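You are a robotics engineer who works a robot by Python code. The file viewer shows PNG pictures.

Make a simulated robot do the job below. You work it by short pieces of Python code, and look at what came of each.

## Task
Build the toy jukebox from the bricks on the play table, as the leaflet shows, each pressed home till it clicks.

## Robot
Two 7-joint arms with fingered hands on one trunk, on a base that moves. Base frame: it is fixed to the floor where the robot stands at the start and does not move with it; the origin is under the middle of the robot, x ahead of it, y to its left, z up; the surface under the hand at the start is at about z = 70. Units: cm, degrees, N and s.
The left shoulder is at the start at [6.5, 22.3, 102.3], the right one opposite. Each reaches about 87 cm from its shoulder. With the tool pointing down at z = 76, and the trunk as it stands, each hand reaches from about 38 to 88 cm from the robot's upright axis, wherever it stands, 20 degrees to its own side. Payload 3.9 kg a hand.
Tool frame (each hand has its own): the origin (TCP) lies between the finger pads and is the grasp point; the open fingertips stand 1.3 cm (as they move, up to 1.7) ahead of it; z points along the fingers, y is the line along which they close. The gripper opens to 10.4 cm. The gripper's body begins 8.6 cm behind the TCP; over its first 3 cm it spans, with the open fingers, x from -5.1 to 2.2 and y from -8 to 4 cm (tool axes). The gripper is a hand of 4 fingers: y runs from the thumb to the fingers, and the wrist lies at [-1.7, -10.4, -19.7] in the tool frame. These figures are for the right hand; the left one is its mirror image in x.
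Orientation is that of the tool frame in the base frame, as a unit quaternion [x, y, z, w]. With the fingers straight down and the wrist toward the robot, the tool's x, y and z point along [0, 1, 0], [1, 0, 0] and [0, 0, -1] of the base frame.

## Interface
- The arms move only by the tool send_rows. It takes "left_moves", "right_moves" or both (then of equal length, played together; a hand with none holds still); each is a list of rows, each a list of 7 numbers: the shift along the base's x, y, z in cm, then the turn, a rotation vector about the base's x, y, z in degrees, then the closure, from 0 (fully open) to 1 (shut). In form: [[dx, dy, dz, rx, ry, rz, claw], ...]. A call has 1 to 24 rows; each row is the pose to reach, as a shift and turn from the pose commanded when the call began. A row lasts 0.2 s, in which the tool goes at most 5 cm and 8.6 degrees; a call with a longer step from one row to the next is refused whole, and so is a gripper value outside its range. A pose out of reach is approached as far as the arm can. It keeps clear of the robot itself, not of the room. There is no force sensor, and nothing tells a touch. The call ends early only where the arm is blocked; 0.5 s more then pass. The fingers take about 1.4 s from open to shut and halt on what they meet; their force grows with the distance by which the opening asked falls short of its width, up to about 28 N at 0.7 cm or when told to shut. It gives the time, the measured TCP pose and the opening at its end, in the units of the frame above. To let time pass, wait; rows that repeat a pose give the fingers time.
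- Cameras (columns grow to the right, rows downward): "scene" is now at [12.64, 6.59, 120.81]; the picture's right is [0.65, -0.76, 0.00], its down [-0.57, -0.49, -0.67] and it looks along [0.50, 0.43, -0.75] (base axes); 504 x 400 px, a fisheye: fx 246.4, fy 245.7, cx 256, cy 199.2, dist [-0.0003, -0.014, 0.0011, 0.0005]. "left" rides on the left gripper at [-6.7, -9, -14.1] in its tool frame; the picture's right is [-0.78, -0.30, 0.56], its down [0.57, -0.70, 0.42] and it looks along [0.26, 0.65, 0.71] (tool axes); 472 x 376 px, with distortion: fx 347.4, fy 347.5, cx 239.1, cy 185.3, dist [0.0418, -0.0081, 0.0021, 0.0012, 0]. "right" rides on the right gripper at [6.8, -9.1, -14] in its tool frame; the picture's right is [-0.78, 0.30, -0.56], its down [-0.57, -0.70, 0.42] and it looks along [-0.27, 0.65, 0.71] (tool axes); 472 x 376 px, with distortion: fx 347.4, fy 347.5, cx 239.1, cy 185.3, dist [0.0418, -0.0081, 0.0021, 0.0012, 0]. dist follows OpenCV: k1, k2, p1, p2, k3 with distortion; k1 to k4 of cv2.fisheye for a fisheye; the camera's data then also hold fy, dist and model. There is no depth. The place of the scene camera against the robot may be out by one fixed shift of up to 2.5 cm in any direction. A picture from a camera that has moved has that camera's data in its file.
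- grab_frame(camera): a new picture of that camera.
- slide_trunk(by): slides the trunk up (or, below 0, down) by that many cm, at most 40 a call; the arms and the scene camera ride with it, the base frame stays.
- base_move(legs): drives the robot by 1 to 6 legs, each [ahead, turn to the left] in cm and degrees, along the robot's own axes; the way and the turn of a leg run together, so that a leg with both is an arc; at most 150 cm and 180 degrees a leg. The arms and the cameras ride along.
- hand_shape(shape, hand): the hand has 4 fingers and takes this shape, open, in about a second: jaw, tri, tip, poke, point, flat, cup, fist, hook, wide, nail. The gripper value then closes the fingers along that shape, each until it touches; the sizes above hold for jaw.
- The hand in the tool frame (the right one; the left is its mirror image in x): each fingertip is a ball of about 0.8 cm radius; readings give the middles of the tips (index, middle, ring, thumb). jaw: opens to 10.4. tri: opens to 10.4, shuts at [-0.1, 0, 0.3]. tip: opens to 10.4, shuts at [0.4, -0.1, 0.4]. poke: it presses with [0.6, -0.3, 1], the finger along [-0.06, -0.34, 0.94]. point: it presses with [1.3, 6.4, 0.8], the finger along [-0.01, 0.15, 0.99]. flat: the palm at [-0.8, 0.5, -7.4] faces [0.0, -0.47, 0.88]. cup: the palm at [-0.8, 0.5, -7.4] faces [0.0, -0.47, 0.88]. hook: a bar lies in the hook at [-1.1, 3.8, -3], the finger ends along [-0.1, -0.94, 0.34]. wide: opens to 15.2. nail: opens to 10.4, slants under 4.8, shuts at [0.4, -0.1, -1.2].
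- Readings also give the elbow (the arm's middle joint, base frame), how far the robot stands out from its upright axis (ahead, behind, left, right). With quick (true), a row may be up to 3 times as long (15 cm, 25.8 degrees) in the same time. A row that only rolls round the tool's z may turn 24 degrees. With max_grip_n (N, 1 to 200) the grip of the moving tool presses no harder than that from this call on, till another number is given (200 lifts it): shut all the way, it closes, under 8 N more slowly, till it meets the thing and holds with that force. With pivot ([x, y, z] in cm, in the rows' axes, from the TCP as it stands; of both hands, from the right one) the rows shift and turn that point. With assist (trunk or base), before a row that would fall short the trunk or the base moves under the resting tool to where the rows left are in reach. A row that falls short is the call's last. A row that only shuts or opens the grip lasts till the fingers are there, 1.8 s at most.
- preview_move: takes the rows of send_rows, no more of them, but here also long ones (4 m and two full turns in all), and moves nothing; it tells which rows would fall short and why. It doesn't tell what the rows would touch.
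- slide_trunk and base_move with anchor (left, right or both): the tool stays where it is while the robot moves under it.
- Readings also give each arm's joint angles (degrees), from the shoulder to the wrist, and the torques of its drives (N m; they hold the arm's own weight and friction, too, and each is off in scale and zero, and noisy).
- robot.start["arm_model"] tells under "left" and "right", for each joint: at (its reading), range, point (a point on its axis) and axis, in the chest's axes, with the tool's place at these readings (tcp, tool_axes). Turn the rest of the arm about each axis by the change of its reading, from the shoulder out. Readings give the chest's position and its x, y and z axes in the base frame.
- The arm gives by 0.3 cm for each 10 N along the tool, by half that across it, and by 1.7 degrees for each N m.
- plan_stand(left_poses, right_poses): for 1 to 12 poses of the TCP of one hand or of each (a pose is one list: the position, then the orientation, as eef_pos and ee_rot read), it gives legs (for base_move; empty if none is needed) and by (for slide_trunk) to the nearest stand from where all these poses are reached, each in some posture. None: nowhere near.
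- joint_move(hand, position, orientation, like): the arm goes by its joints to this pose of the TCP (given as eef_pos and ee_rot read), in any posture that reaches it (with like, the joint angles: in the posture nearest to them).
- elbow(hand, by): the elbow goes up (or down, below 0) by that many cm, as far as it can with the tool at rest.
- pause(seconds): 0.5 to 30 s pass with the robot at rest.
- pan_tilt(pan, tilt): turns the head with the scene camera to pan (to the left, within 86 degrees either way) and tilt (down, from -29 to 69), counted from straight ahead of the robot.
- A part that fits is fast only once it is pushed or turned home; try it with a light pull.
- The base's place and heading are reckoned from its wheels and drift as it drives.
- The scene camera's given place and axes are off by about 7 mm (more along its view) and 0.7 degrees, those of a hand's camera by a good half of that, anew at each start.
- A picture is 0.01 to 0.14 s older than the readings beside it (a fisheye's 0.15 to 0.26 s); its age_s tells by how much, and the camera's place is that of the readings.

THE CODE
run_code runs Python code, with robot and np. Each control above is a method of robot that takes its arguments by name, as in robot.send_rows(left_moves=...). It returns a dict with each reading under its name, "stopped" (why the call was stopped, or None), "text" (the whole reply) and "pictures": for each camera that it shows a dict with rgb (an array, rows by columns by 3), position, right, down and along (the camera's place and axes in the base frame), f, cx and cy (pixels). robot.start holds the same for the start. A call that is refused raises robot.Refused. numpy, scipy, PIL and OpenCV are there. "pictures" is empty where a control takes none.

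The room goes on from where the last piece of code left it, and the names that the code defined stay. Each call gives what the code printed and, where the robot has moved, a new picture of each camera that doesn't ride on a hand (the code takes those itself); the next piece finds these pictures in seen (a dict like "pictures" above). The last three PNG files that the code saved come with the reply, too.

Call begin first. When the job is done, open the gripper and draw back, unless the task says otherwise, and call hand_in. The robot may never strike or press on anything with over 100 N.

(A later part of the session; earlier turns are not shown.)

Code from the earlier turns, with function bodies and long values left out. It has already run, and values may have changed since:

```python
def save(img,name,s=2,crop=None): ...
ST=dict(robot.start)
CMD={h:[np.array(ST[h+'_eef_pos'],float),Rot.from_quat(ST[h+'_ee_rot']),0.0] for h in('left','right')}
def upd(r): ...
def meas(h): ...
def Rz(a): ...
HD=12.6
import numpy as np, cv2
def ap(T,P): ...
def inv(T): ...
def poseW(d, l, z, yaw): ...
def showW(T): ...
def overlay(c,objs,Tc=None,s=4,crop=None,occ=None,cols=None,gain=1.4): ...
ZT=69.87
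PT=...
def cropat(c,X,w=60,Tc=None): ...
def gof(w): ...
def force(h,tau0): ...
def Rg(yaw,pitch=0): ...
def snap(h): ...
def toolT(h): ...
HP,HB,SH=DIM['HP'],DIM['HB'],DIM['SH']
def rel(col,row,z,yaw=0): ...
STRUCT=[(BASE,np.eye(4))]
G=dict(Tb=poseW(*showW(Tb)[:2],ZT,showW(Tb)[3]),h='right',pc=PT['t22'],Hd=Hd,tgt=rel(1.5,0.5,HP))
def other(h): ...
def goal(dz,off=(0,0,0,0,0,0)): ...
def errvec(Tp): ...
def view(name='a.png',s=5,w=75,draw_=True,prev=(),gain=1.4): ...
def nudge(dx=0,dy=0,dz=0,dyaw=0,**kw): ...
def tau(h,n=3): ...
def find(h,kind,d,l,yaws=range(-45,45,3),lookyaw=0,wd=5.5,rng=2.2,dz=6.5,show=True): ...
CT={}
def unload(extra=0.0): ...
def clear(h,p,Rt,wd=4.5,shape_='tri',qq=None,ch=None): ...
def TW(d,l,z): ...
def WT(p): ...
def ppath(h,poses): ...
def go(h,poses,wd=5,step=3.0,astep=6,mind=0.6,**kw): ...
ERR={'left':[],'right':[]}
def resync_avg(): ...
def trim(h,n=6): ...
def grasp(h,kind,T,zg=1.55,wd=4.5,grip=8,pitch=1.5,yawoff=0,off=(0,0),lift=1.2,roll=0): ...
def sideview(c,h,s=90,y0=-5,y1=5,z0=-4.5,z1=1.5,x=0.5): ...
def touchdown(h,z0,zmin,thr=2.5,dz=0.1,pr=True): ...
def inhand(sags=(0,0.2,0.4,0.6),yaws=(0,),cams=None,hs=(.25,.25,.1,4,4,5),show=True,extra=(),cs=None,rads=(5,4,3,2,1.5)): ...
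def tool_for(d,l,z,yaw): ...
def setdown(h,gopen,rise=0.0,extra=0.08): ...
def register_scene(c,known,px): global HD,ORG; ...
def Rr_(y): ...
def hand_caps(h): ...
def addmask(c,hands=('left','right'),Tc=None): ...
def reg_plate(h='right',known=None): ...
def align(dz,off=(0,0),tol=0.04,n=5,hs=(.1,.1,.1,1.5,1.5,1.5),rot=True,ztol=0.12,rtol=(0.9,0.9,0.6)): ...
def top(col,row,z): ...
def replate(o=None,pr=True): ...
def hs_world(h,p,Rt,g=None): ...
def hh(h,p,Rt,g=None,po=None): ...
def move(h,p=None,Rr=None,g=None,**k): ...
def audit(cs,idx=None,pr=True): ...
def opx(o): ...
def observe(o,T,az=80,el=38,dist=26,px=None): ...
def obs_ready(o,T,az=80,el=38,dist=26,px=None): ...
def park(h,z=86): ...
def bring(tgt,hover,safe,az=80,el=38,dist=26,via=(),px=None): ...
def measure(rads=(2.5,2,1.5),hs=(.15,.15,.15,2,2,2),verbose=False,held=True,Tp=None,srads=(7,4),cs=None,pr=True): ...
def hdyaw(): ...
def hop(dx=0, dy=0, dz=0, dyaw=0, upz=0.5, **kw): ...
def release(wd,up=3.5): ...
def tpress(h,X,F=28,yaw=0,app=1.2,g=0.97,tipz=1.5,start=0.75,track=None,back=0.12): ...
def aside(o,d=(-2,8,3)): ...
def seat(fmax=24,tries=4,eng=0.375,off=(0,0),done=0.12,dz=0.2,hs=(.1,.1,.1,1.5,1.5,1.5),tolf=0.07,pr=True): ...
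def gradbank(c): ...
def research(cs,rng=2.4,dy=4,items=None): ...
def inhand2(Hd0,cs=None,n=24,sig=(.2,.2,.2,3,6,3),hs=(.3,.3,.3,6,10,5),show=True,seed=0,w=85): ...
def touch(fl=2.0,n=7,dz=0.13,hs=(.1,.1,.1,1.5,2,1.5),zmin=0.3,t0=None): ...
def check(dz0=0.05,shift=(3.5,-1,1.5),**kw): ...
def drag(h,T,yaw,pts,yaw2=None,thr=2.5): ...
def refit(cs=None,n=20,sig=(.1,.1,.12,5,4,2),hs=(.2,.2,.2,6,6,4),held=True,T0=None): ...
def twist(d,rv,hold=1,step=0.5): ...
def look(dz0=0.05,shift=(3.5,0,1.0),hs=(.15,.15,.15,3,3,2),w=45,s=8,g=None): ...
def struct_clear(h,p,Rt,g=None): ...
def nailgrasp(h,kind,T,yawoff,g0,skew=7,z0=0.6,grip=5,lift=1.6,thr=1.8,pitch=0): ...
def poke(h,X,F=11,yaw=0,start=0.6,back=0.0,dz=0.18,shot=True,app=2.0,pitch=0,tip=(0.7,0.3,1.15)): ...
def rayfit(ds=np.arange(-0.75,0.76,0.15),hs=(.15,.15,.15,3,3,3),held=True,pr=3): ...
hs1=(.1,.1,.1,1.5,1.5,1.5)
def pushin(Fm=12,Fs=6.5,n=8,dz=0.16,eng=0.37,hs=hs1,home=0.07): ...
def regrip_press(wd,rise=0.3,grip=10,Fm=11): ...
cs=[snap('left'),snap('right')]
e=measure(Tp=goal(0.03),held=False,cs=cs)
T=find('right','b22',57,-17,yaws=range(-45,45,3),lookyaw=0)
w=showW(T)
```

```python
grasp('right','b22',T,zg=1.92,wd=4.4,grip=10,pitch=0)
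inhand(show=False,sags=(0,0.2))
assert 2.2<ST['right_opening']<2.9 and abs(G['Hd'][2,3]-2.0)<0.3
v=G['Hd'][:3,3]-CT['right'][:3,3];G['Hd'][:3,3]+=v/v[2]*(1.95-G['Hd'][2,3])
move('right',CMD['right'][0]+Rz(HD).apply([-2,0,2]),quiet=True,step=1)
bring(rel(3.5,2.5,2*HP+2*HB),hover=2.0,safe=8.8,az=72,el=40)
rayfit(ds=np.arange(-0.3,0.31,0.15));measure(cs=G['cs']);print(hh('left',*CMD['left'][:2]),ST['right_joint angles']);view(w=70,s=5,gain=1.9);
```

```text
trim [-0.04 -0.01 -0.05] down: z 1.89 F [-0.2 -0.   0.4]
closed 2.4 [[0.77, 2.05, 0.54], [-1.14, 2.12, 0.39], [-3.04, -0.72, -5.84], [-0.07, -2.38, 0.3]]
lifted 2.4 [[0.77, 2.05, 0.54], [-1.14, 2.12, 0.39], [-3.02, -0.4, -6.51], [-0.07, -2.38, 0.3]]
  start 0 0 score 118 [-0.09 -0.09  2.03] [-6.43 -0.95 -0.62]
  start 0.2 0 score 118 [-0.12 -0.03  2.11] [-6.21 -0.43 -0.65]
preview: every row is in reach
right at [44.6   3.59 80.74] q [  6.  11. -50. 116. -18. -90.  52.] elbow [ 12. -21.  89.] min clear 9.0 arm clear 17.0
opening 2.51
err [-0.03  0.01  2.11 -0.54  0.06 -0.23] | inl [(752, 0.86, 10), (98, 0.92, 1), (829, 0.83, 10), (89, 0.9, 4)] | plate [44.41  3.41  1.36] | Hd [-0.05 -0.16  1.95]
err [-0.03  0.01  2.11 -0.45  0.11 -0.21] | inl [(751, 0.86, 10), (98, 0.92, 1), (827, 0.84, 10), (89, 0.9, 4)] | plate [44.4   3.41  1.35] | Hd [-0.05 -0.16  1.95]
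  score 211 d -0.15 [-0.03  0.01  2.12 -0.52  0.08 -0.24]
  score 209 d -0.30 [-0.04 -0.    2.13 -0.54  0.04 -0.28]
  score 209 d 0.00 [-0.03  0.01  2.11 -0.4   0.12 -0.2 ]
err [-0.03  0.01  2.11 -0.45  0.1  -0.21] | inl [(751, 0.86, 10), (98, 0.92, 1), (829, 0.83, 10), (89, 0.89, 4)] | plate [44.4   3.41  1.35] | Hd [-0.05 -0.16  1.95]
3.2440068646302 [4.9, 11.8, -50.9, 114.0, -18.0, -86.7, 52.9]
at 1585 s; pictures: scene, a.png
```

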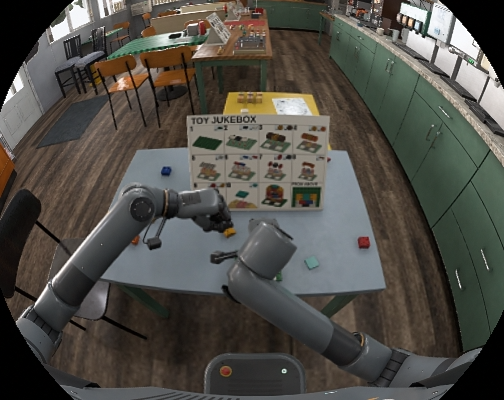

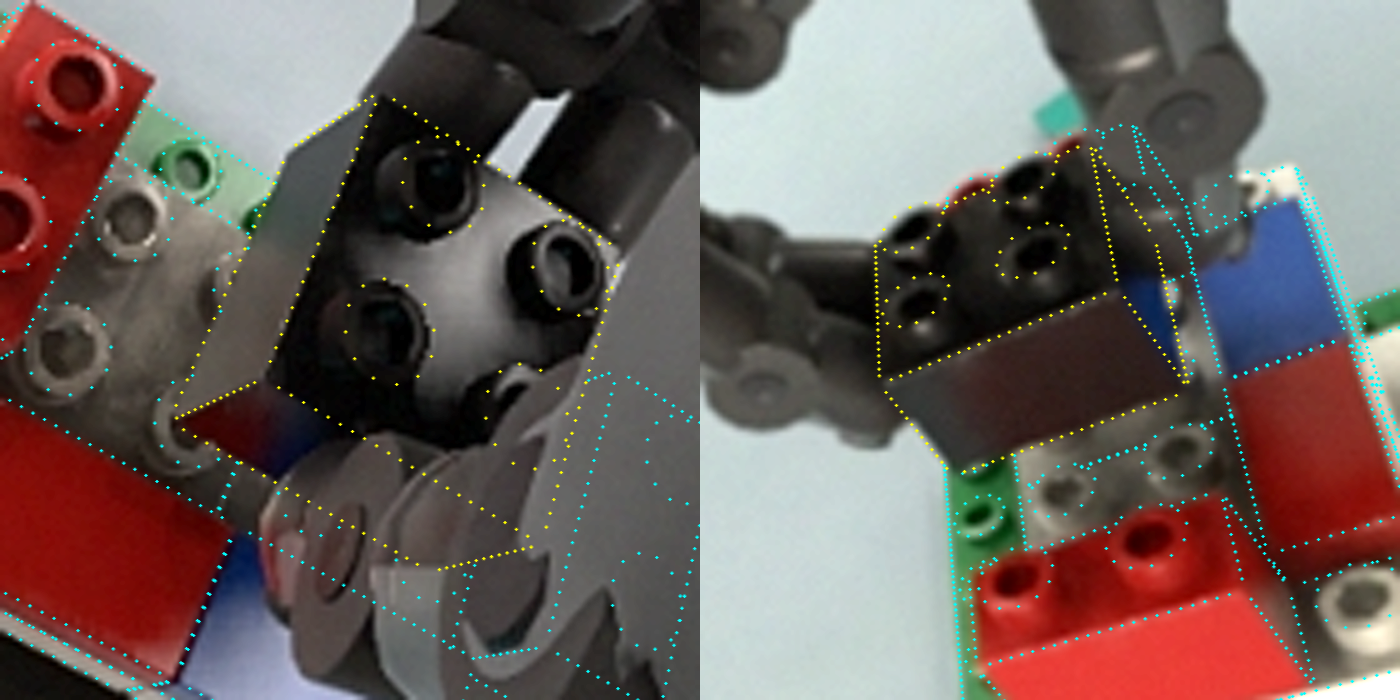

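```python
align(0.95,off=(0,0.05),tol=0.05)
align(0.7,off=(0,0.025),tol=0.03,n=5)
e=touch(fl=3.0,n=5,zmin=0.3,hs=hs1)
if e[2]<0.39: e=pushin(Fm=8.5,Fs=6)
view(w=60,s=6,gain=1.9);
```

```text
err [ 0.08  0.03  0.93 -0.52  0.3  -0.47] | inl [(732, 0.87, 9), (95, 0.91, 1), (785, 0.85, 9), (68, 0.93, 4)] | plate [44.35  3.47  1.28] | Hd [-0.05 -0.14  1.98]
err [-0.05  0.03  0.88 -0.01 -0.16 -1.16] | inl [(739, 0.86, 10), (89, 0.91, 1), (781, 0.83, 9), (78, 0.54, 4)] | plate [44.38  3.46  1.3 ] | Hd [-0.04 -0.12  2.  ]
err [ 0.05  0.04  0.96 -0.04 -0.17 -0.35] | inl [(681, 0.88, 9), (93, 0.9, 1), (792, 0.83, 9), (58, 0.53, 4)] | plate [44.39  3.47  1.29] | Hd [-0.04 -0.12  1.99]
err [-0.02  0.03  0.77 -0.85 -0.21 -0.47] | inl [(712, 0.87, 9), (91, 0.9, 1), (785, 0.85, 9), (76, 0.97, 4)] | plate [44.42  3.47  1.3 ] | Hd [-0.03 -0.16  1.94]
  e [ 0.    0.06  0.48 -1.15  0.5   0.76] F [ 0.   0.  -0.1] Hd [-0.05 -0.16  1.95] op 2.41
  e [ 0.01  0.08  0.36 -0.89  0.33  0.82] F [-1.3 -0.3  0.2] Hd [-0.06 -0.14  1.98] op 2.42
  e [ 0.04  0.03  0.27 -0.32  0.58 -0.12] F [-0.1  0.1 -2.6] Hd [-0.08 -0.12  1.99] op 2.41
  p [ 0.06  0.06  0.23 -0.02 -0.39 -0.25] [ 0.2  0.3 -4.6] 2.39 [-0.09 -0.09  2.  ]
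  p [ 0.06  0.06  0.22 -0.19 -0.56 -0.26] [ 1.3  1.  -7.1] 2.39 [-0.1  -0.09  1.99]
  p [ 0.06  0.07  0.19  0.11 -0.86 -0.16] [ 1.9  1.3 -9.2] 2.39 [-0.11 -0.09  1.98]
at 1592 s; pictures: scene, a.png
```

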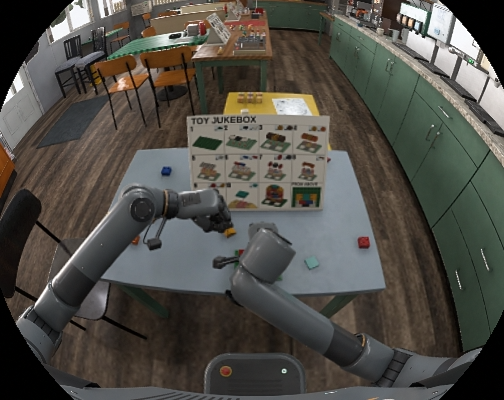

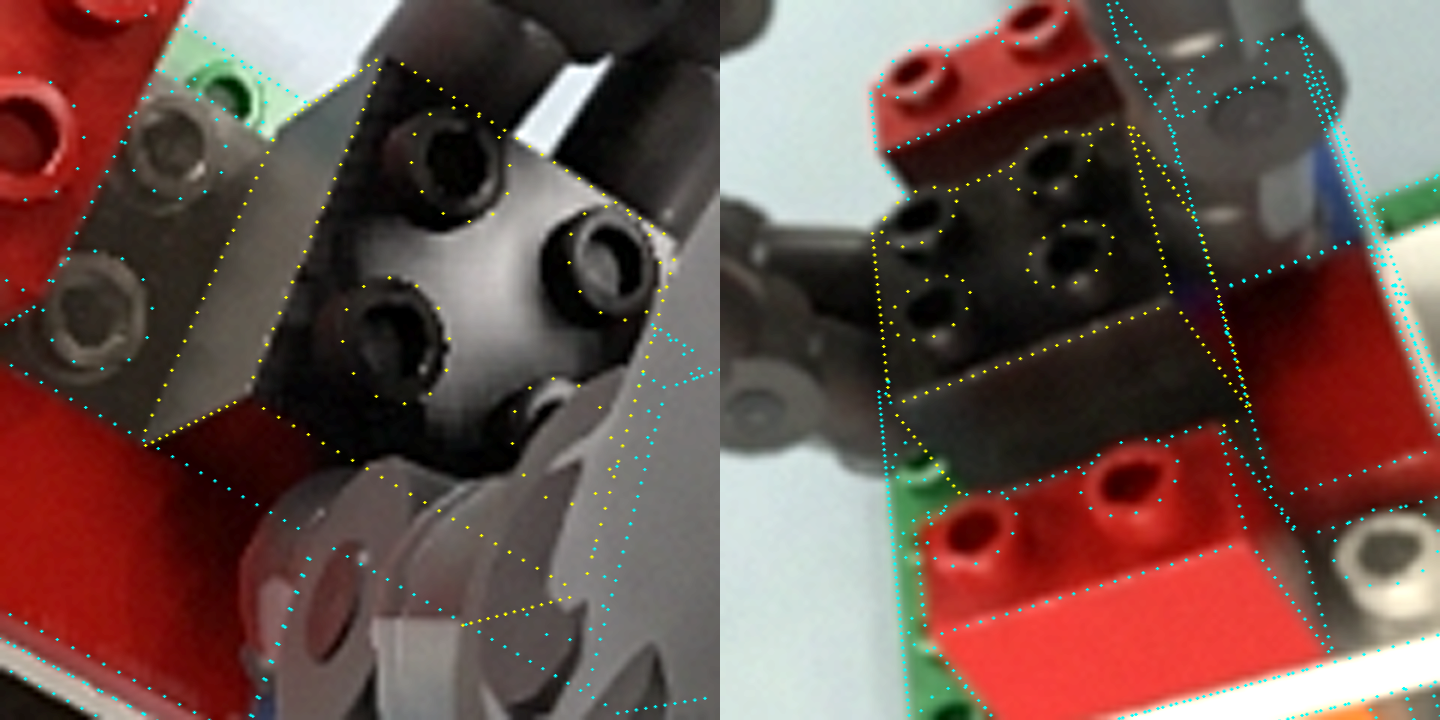

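```python
def regrip_press(wd,rise=0.3,grip=10,Fm=11,n=12):
    h=G['h'];k=len(ERR[h]);unload(-0.03);move(h,g=gof(wd),hold=1,quiet=True,max_grip_n=200);move(h,CMD[h][0]+[0,0,rise],quiet=True,step=0.3,hold=1)
    move(h,g=1,hold=2,max_grip_n=grip,quiet=True);t0=tau(h,1);L_=[]
    for i in range(n):
        nudge(dz=-0.16);F=force(h,t0);L_.append('%.2f@%.0f'%(meas(h)[0][2]-ZT,-F[2]))
        if F[2]<-Fm: break
    print('regrip',ST[h+'_opening'],' '.join(L_));del ERR[h][k:]
regrip_press(4.0,rise=0.5,grip=12,Fm=15)
release(4.4,up=3.5)
e=check(0.05,w=70,s=5)
```

```text
regrip 2.82 7.72@3 7.69@5 7.75@7 7.72@10 7.54@11 7.26@11 7.22@14 7.29@16
plate [44.58  3.5   0.9 ] was [44.41  3.5   2.17] score 4.90 [(1076, 0.76, 18), (1095, 0.77, 14)]
err [ 0.04  0.01 -0.05  0.05 -1.07 -0.17] | inl [(868, 0.82, 14), (89, 0.89, 4), (942, 0.83, 10), (88, 0.76, 4)] | plate [44.58  3.5   0.94] | Hd [-0.11 -0.09  1.98]
at 1607 s; pictures: scene, a.png
```

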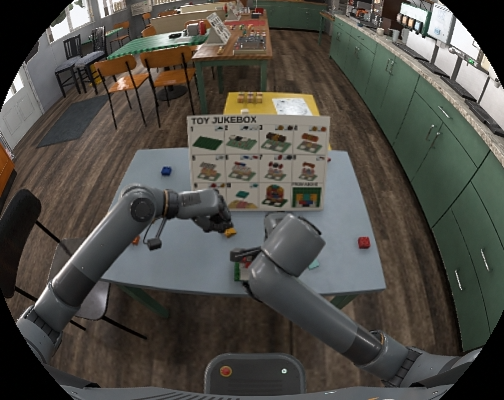

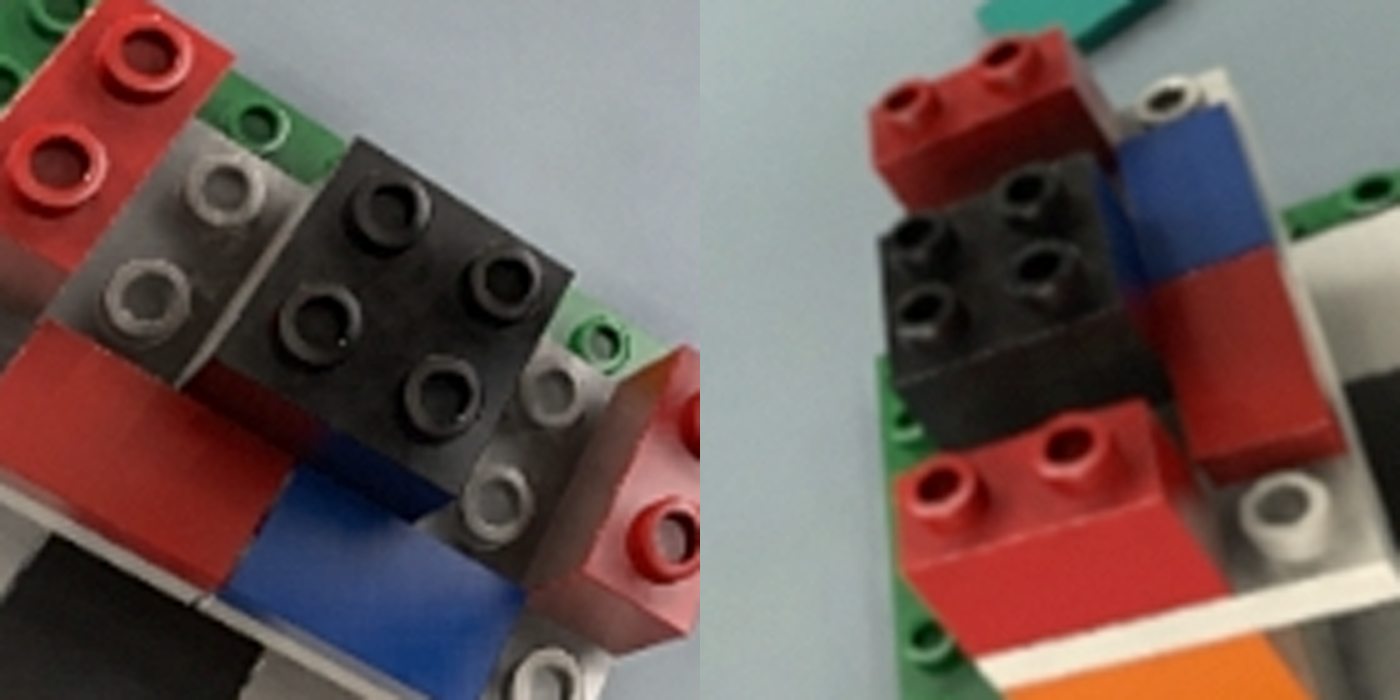

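```python
STRUCT.append((PT['b22'],rel(3.5,2.5,2*HP+2*HB)))
audit(G['cs'],list(range(10,17)))
park('right');park('left')
T=find('left','arch',51.45,45.5,yaws=range(-12,13,2),lookyaw=0,dz=8)
print(ST['left_joint angles'],WT(ST['left_elbow']))
c=snap('left');save(overlay(c,[],s=3,crop=cropat(c,T[:3,3],130)),'g.png',1)
```

```text
10 plate [-0.01 -0.    0.03 -0.11  0.   -0.24] [(100, 3), (128, 0)]
11 plate [ 0.01  0.02 -0.03  0.04  0.08  0.27] [(94, 3), (48, 1)]
12 tile [-0.01 -0.   -0.02  0.69 -0.45 -0.1 ] [(91, 0), (78, 0)]
13 tile [-0.   -0.   -0.03  0.44 -0.21  0.18] [(78, 0), (82, 0)]
14 brick [-0.02  0.07 -0.02 -0.53 -0.24  0.02] [(131, 2), (88, 2)]
15 brick [-0.01  0.01 -0.02  0.11 -0.1  -0.39] [(61, 2), (111, 2)]
16 brick [ 0.03  0.02 -0.05  0.03 -0.91 -0.09] [(96, 4), (89, 4)]
  view 0 grp 0: 227 edge pts inl 0.86 med 0.31 | 12 studs med 0.16
  located [51.46 45.79 69.87 -1.42] score 3.45
[-15.5, 53.0, 1.2, 111.5, 42.8, -53.2, 14.9] [  3.02  49.65 100.01]
at 1616 s; pictures: scene, f.png, g.png
```

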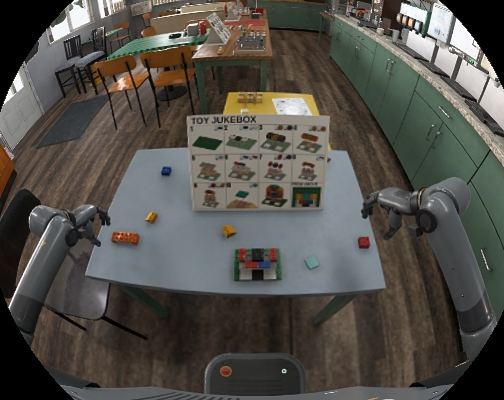

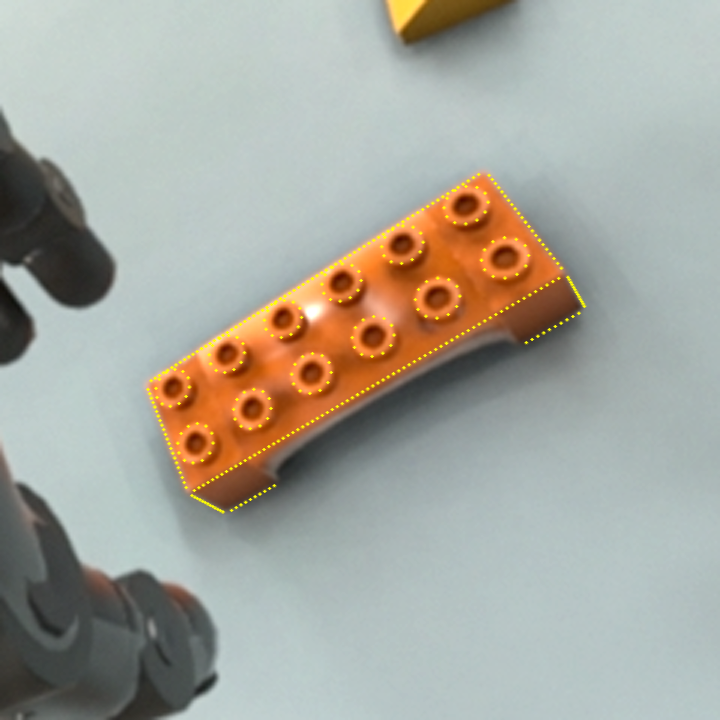

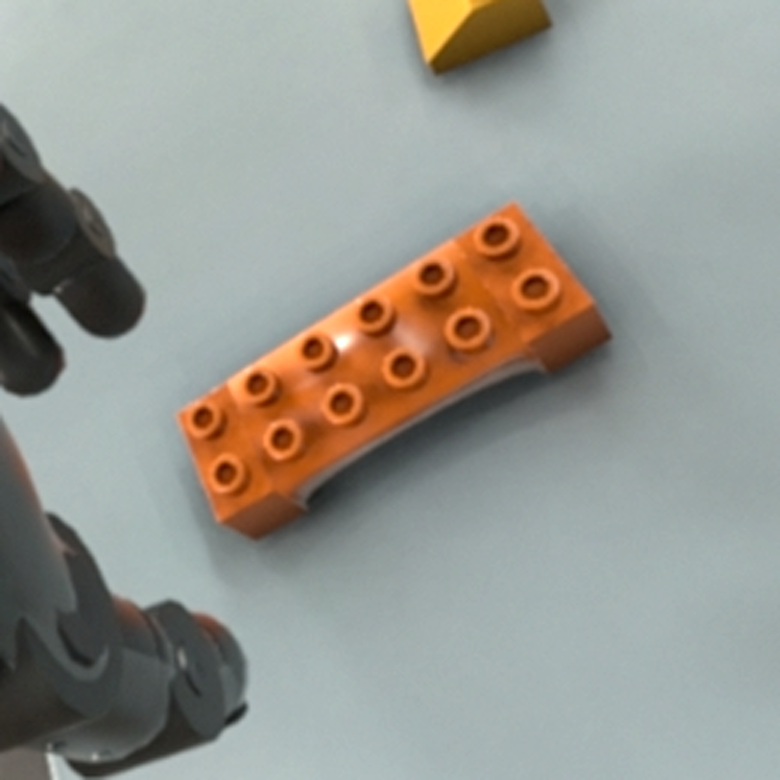

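```python
grasp('left','arch',T,zg=1.9,wd=4.5,grip=10,pitch=0)
inhand2(G['Hd'].copy(),w=130,sig=(.08,.08,.1,2,2,2),n=8)
print(ST['left_joint angles'])
```

```text
trim [ 0.01 -0.08 -0.03] down: z 1.94 F [ 0.5  0.1 -0.6]
closed 2.7 [[-0.88, 1.99, 0.39], [1.12, 2.05, 0.4], [3.03, -0.71, -6.19], [0.0, -2.4, 0.15]]
lifted 2.7 [[-0.88, 1.99, 0.39], [1.12, 2.05, 0.4], [3.03, -0.61, -6.41], [0.0, -2.4, 0.15]]
  score 187 [ 0.07 -0.06  2.02] [71.   -0.04  0.75 -0.36]
  score 186 [ 0.07 -0.06  2.03] [70.99 -0.05  0.77 -0.37]
  score 186 [ 0.07 -0.07  2.02] [71.   -0.04  0.76 -0.35]
  score 185 [ 0.07 -0.07  2.02] [71.   -0.04  0.77 -0.35]
[-7.4, 46.7, -9.2, 102.3, 35.2, -48.7, 15.3]
at 1623 s; pictures: scene, h.png
```

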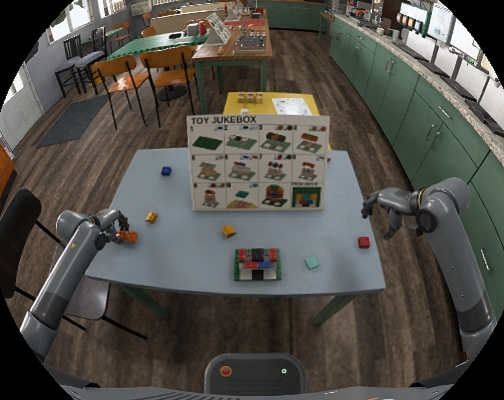

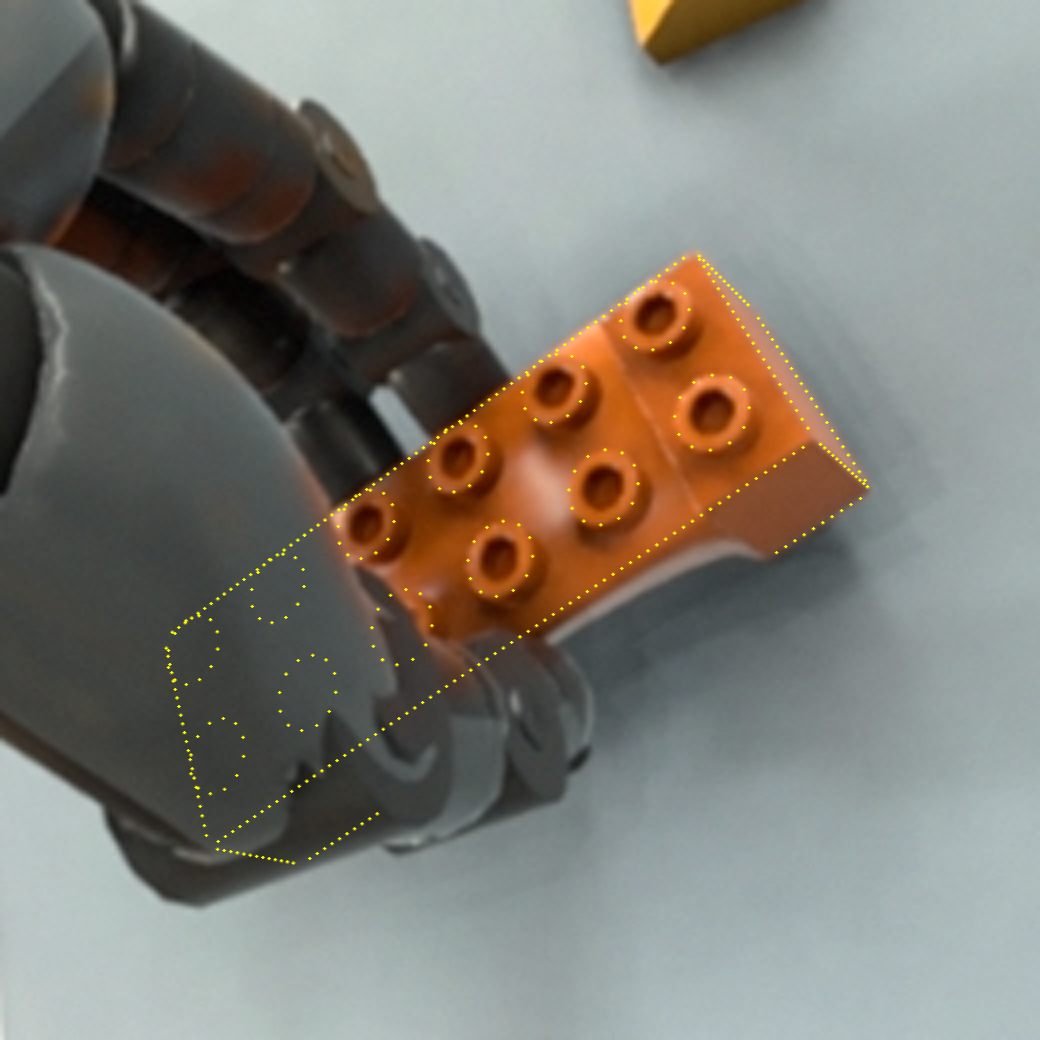

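```python
v=G['Hd'][:3,3]-CT['left'][:3,3];G['Hd'][:3,3]+=v/v[2]*(1.95-G['Hd'][2,3])
bring(rel(3.5,2.5,2*HP+3*HB),hover=1.6,safe=9.2,az=68,el=34,dist=27,via=[poseW(47,22,ZT+9.2,0)])
rayfit(ds=np.arange(-0.3,0.31,0.15),hs=(.15,.15,.15,2,2,2));measure(cs=G['cs']);print(hh('left',*CMD['left'][:2]),ST['left_joint angles'],ST['right_joint angles']);view(w=115,s=3,gain=1.4);
```

```text
preview: every row is in reach
left at [44.71  3.49 80.99] q [ 11.  13. -54. 115. -14. -90.  56.] elbow [14. 31. 89.] min clear 14.2 arm clear 17.0
opening 2.61
err [ 0.22 -0.02  1.5  -1.19  0.56  0.83] | inl [(718, 0.85, 8), (116, 0.81, 7), (900, 0.86, 7), (174, 0.84, 11)] | plate [44.65  3.65  0.83] | Hd [ 0.06 -0.11  1.99]
err [ 0.22 -0.02  1.49 -1.21  0.57  0.82] | inl [(718, 0.85, 8), (116, 0.81, 7), (901, 0.86, 7), (174, 0.84, 11)] | plate [44.64  3.65  0.84] | Hd [ 0.06 -0.11  1.99]
  score 385 d -0.30 [ 0.23 -0.03  1.5  -1.25  0.57  0.84]
  score 385 d -0.15 [ 0.23 -0.03  1.5  -1.24  0.57  0.84]
  score 385 d 0.00 [ 0.22 -0.03  1.5  -1.22  0.57  0.83]
err [ 0.22 -0.02  1.49 -1.22  0.57  0.83] | inl [(717, 0.85, 8), (116, 0.81, 7), (901, 0.86, 7), (174, 0.84, 11)] | plate [44.64  3.65  0.84] | Hd [ 0.06 -0.11  1.99]
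5.191845826318755 [10.3, 13.4, -54.2, 114.2, -14.6, -89.1, 56.9] [-1.6, 35.1, -11.3, 122.1, 78.0, -57.9, -45.2]
at 1638 s; pictures: scene, a.png
```

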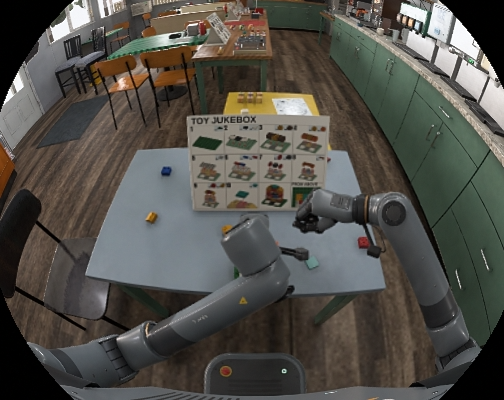

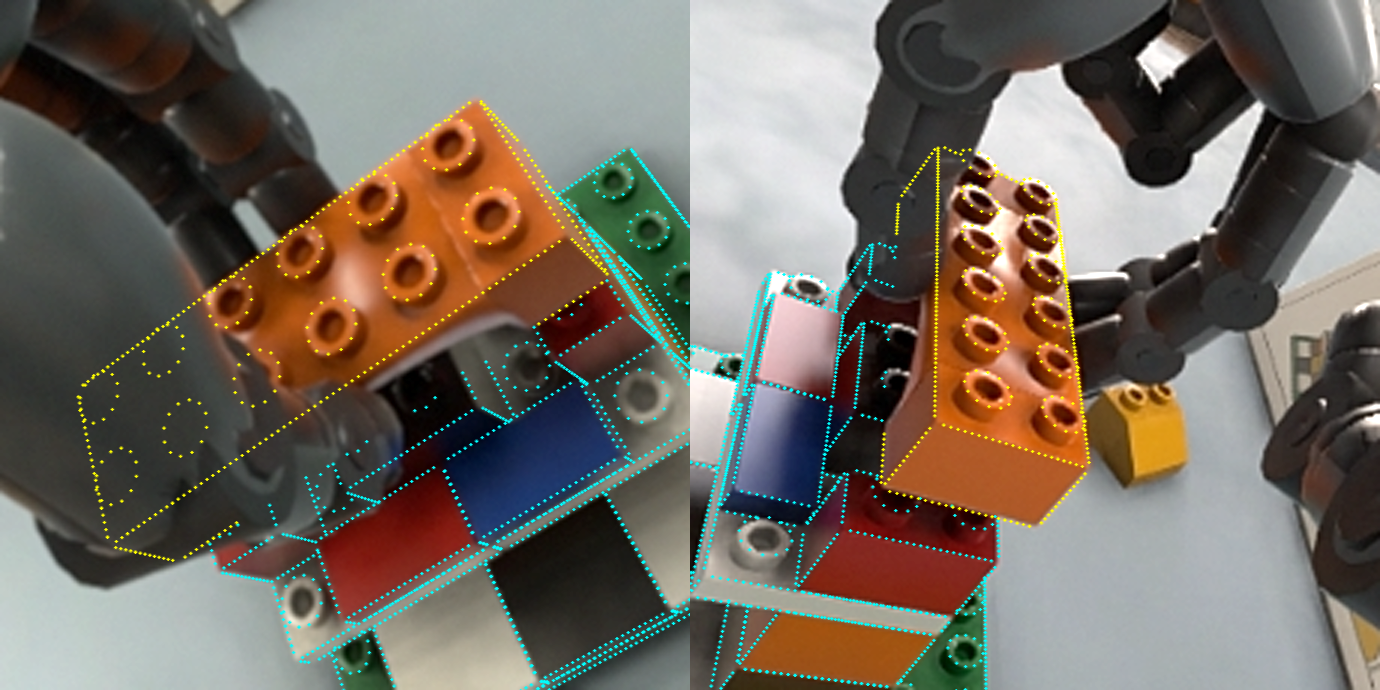

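```python
align(1.0,tol=0.05,rtol=(0.9,0.5,0.3),n=4)
align(0.65,tol=0.03,rtol=(1.0,0.6,0.25),n=6)
e=errvec(G['Tp'])
if np.abs(e[:2]).max()<0.06 and abs(e[5])<0.55:
    e=touch(fl=3.0,n=5,zmin=0.3,hs=hs1)
view(w=100,s=4,gain=1.4);
```

```text
err [-0.02 -0.01  1.14 -0.21 -0.04 -0.22] | inl [(708, 0.85, 9), (119, 0.9, 7), (896, 0.84, 7), (172, 0.83, 11)] | plate [44.68  3.63  0.84] | Hd [ 0.05 -0.11  1.99]
err [-0.    0.02  0.99 -0.3   0.06 -0.17] | inl [(691, 0.84, 8), (119, 0.82, 7), (888, 0.86, 7), (172, 0.85, 11)] | plate [44.69  3.65  0.84] | Hd [ 0.06 -0.11  1.99]
err [ 0.01  0.03  0.77 -0.23 -0.   -0.21] | inl [(709, 0.85, 7), (119, 0.87, 7), (877, 0.87, 7), (172, 0.83, 11)] | plate [44.68  3.58  0.86] | Hd [ 0.06 -0.1   1.99]
  e [ 0.01 -0.06  0.46 -0.36  0.03 -0.18] F [ 0.5  0.1 -0.6] Hd [ 0.06 -0.1   2.  ] op 2.63
  e [-0.01 -0.02  0.38 -0.11 -0.11 -0.39] F [-0.6  0.4 -0.6] Hd [ 0.08 -0.1   1.99] op 2.66
  e [-0.02 -0.03  0.37  0.11 -0.16 -0.52] F [ 0.1 -0.3 -2.1] Hd [ 0.09 -0.1   1.96] op 2.65
  e [-0.01 -0.04  0.35  0.58 -0.26 -0.52] F [ 0.3 -0.4 -4. ] Hd [ 0.09 -0.1   1.93] op 2.67
at 1643 s; pictures: scene, a.png
```

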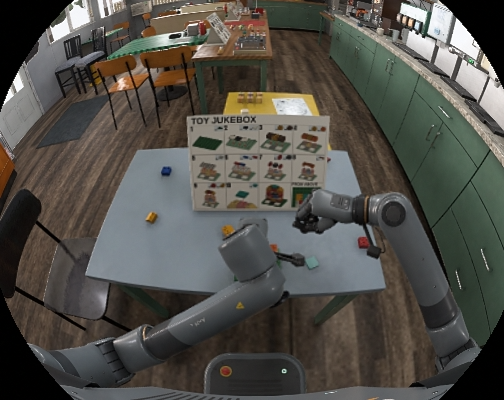

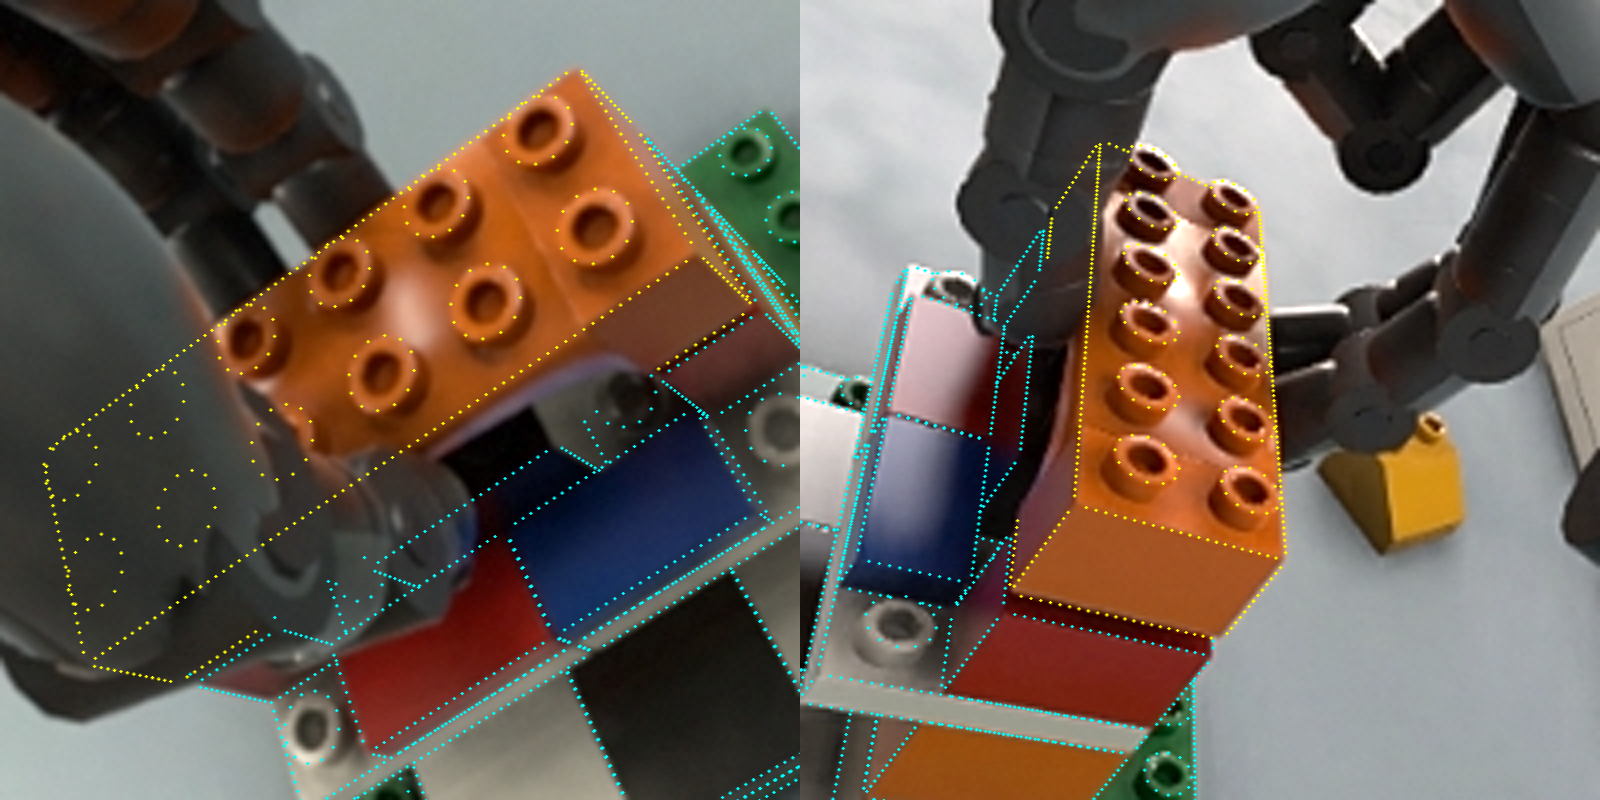

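```python
h='left';t0=G['tau0'];k=len(ERR[h]);nh=0;hz=G['Hd'][2,3]
for i in range(10):
    nudge(dz=-0.16);F=force(h,t0);e=measure(hs=hs1,pr=False);print('  p',e,F.round(1),ST[h+'_opening'],G['Hd'][:3,3]);nh+=e[2]<0.06
    if F[2]<-15 or nh>=2 or G['Hd'][2,3]<hz-0.35 or abs(e[4])>2.6: break
del ERR[h][k:]
view(w=100,s=4,gain=1.4);
```

```text
p [-0.01 -0.03  0.34  0.94 -0.32 -0.53] [ 0.8 -0.7 -6.3] 2.68 [ 0.1  -0.11  1.89]
  p [-0.01 -0.03  0.33  1.07 -0.49 -0.58] [ 0.1 -0.7 -7.8] 2.72 [ 0.09 -0.11  1.85]
  p [-0.01 -0.03  0.32  1.13 -0.51 -0.58] [ 0.2 -1.  -9.4] 2.75 [ 0.1  -0.12  1.83]
  p [-0.01 -0.03  0.2   1.14 -2.19 -0.58] [  0.9  -0.6 -11.1] 2.78 [ 0.05 -0.12  1.8 ]
  p [-0.05 -0.11 -0.46  0.15  0.22  1.02] [-0.9  0.  -1.7] 2.2 [ 0.05 -0.1   1.8 ]
  p [-0.16  0.01 -0.44 -0.05  0.32  1.  ] [-0.9  1.2 -4.4] 1.9 [ 0.16 -0.15  1.76]
at 1647 s; pictures: scene, a.png
```

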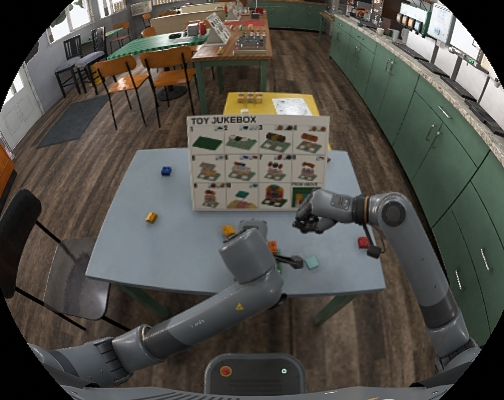

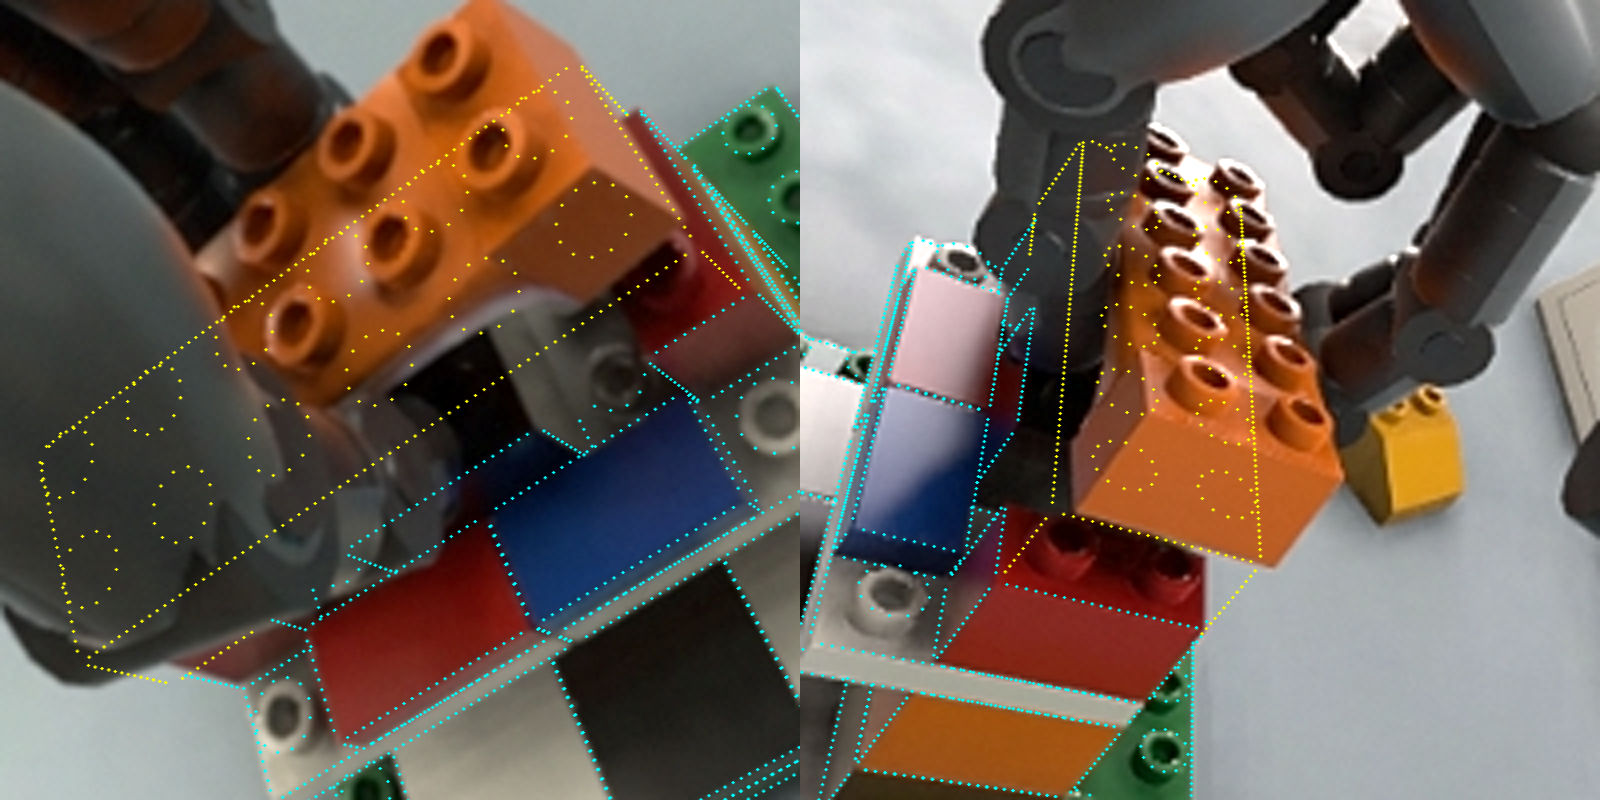

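```python
cs=[snap('left'),snap('right')];G['cs']=cs
e=measure(cs=cs,Tp=goal(0.8,(0,0.3,0,0,-7,4)),held=False)
refit(n=40,sig=(.25,.3,.3,4,4,3),hs=(.5,.5,.5,8,8,6),held=False,T0=goal(0.8,(0,0.3,0,0,-7,4)))
print(ST['left_fingertips'],ST['left_opening'],force('left',G['tau0']))
M=inv(goal(0))@toolT('left');print('tool in target frame',M[:3,3],'tips',ap(M,np.array(ST['left_fingertips'])))
view(w=100,s=4,gain=1.4);
```

```text
err [-0.04  0.23  0.76 -2.02 -8.51  1.52] | inl [(755, 0.82, 9), (134, 0.79, 6), (844, 0.87, 7), (154, 0.76, 10)] | plate [44.68  3.58 -0.39] | Hd [ 0.16 -0.15  1.76]
  score 353 [-0.04  0.23  0.77 -2.07 -8.52  1.49]
  score 353 [-0.04  0.23  0.77 -2.06 -8.52  1.49]
  score 353 [-0.04  0.23  0.77 -2.07 -8.49  1.53]
  score 353 [-0.04  0.23  0.77 -2.08 -8.52  1.48]
  score 353 [-0.04  0.23  0.77 -2.07 -8.52  1.48]
[[-0.77, 1.47, 0.38], [1.05, 1.48, 0.38], [3.04, -0.4, -6.36], [-0.08, -1.58, 0.13]] 1.9 [-0.89  1.22 -4.39]
tool in target frame [-0.05  0.22  1.42] tips [[ 0.75  1.67  1.06]
 [-1.07  1.72  1.04]
 [-3.16 -0.17  7.75]
 [-0.   -1.36  1.28]]
at 1647 s; pictures: a.png
```

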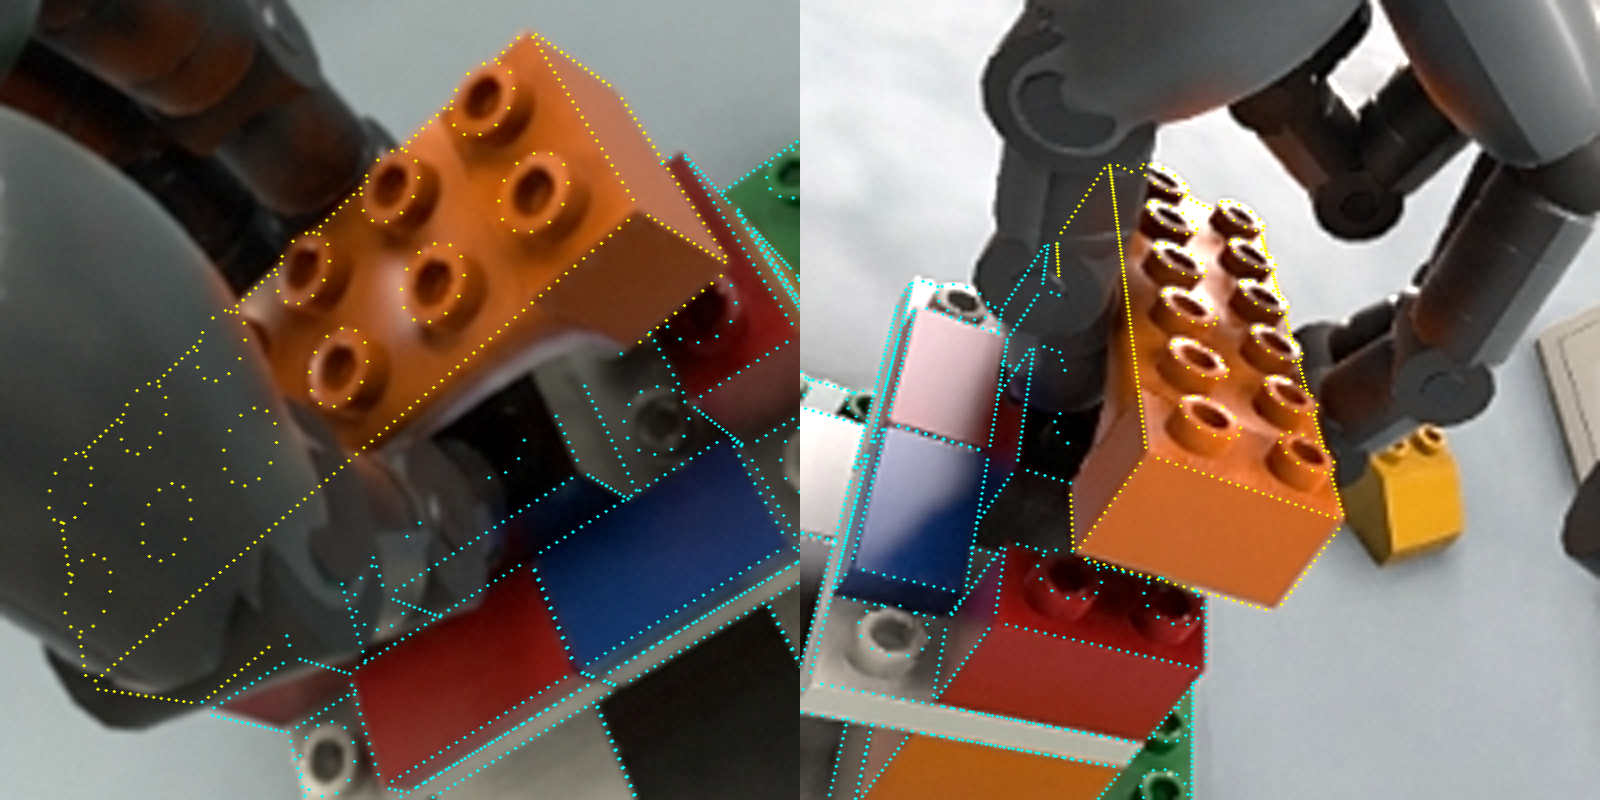

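```python
h='left';k=len(ERR[h])
def track(n=6,sig=(.1,.12,.15,2,2.5,1.5)):
    cs=[snap(G['h']),snap(other(G['h']))];T0=G['Tp'];measure(cs=cs,Tp=T0,held=False,pr=False);refit(n=n,sig=sig,hs=(.4,.4,.4,6,6,5),held=False,T0=T0)
move(h,CMD[h][0]+[0,0,0.12],g=gof(2.3),quiet=True,hold=1);print(ST['left_opening'],ST['left_fingertips'],force(h,G['tau0']).round(1))
track();del ERR[h][k:]
view(w=100,s=4,gain=1.4);
```

```text
2.13 [[-0.79, 1.75, 0.34], [1.03, 1.52, 0.24], [3.04, -0.4, -6.36], [-0.02, -1.78, 0.22]] [-0.2 -0.1 -2.7]
  score 377 [-0.05  0.2   0.76 -2.13 -8.63  1.09]
  score 376 [-0.05  0.2   0.76 -2.13 -8.62  1.1 ]
  score 376 [-0.05  0.2   0.76 -2.12 -8.62  1.08]
  score 376 [-0.05  0.2   0.76 -2.12 -8.61  1.11]
  score 376 [-0.05  0.2   0.76 -2.13 -8.62  1.1 ]
at 1647 s; pictures: scene, a.png
```

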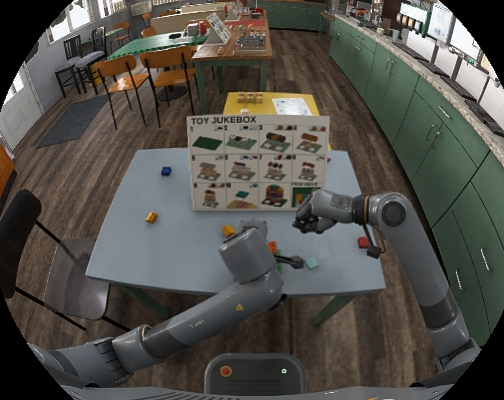

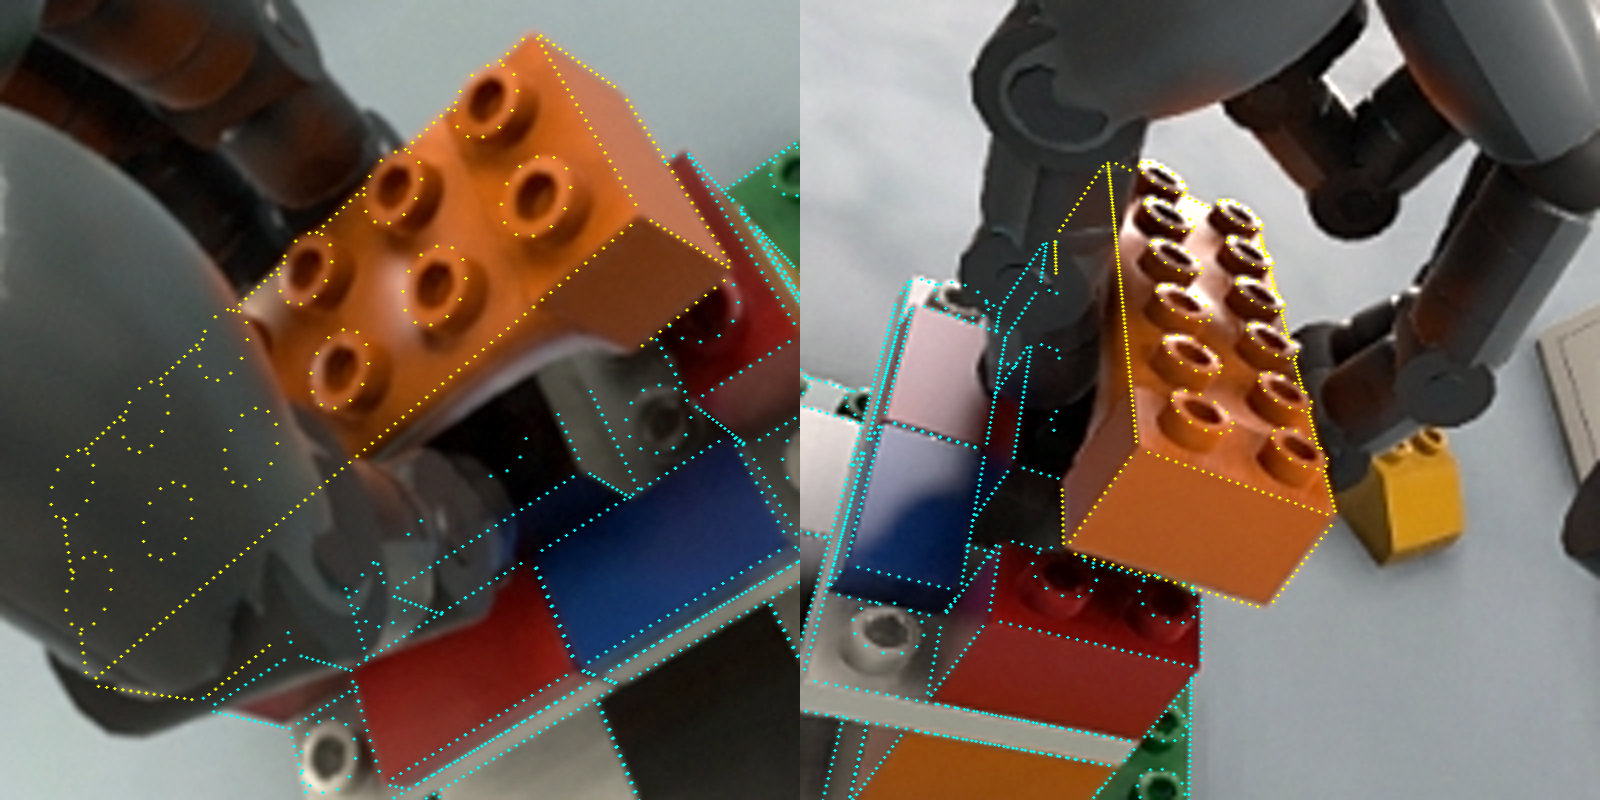

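```python
k=len(ERR[h])
for wd in (2.75,3.3):
    move(h,g=gof(wd),quiet=True,hold=1);print(ST['left_opening'],ST['left_fingertips'],force(h,G['tau0']).round(1));track(n=3)
del ERR[h][k:]
view(w=100,s=4,gain=1.4);
```

```text
2.53 [[-0.95, 2.14, 0.38], [1.12, 2.21, 0.39], [3.06, -0.58, -5.51], [-0.12, -2.14, 0.36]] [ 0.2  0.2 -0.2]
  score 401 [-0.06  0.19  0.75 -2.17 -8.36  0.93]
  score 400 [-0.06  0.19  0.75 -2.17 -8.37  0.92]
  score 272 [ 0.22  0.09  0.91 -2.15 -8.75  0.67]
3.08 [[-0.89, 2.41, 0.4], [1.08, 2.44, 0.42], [3.04, -0.71, -5.42], [-0.03, -2.5, 0.29]] [ 0.   0.1 -0.1]
  score 413 [-0.06  0.2   0.75 -2.09 -8.37  0.93]
  score 413 [-0.06  0.2   0.75 -2.1  -8.36  0.93]
  score 289 [ 0.24  0.08  0.93 -1.91 -8.93  0.04]
at 1649 s; pictures: scene, a.png
```

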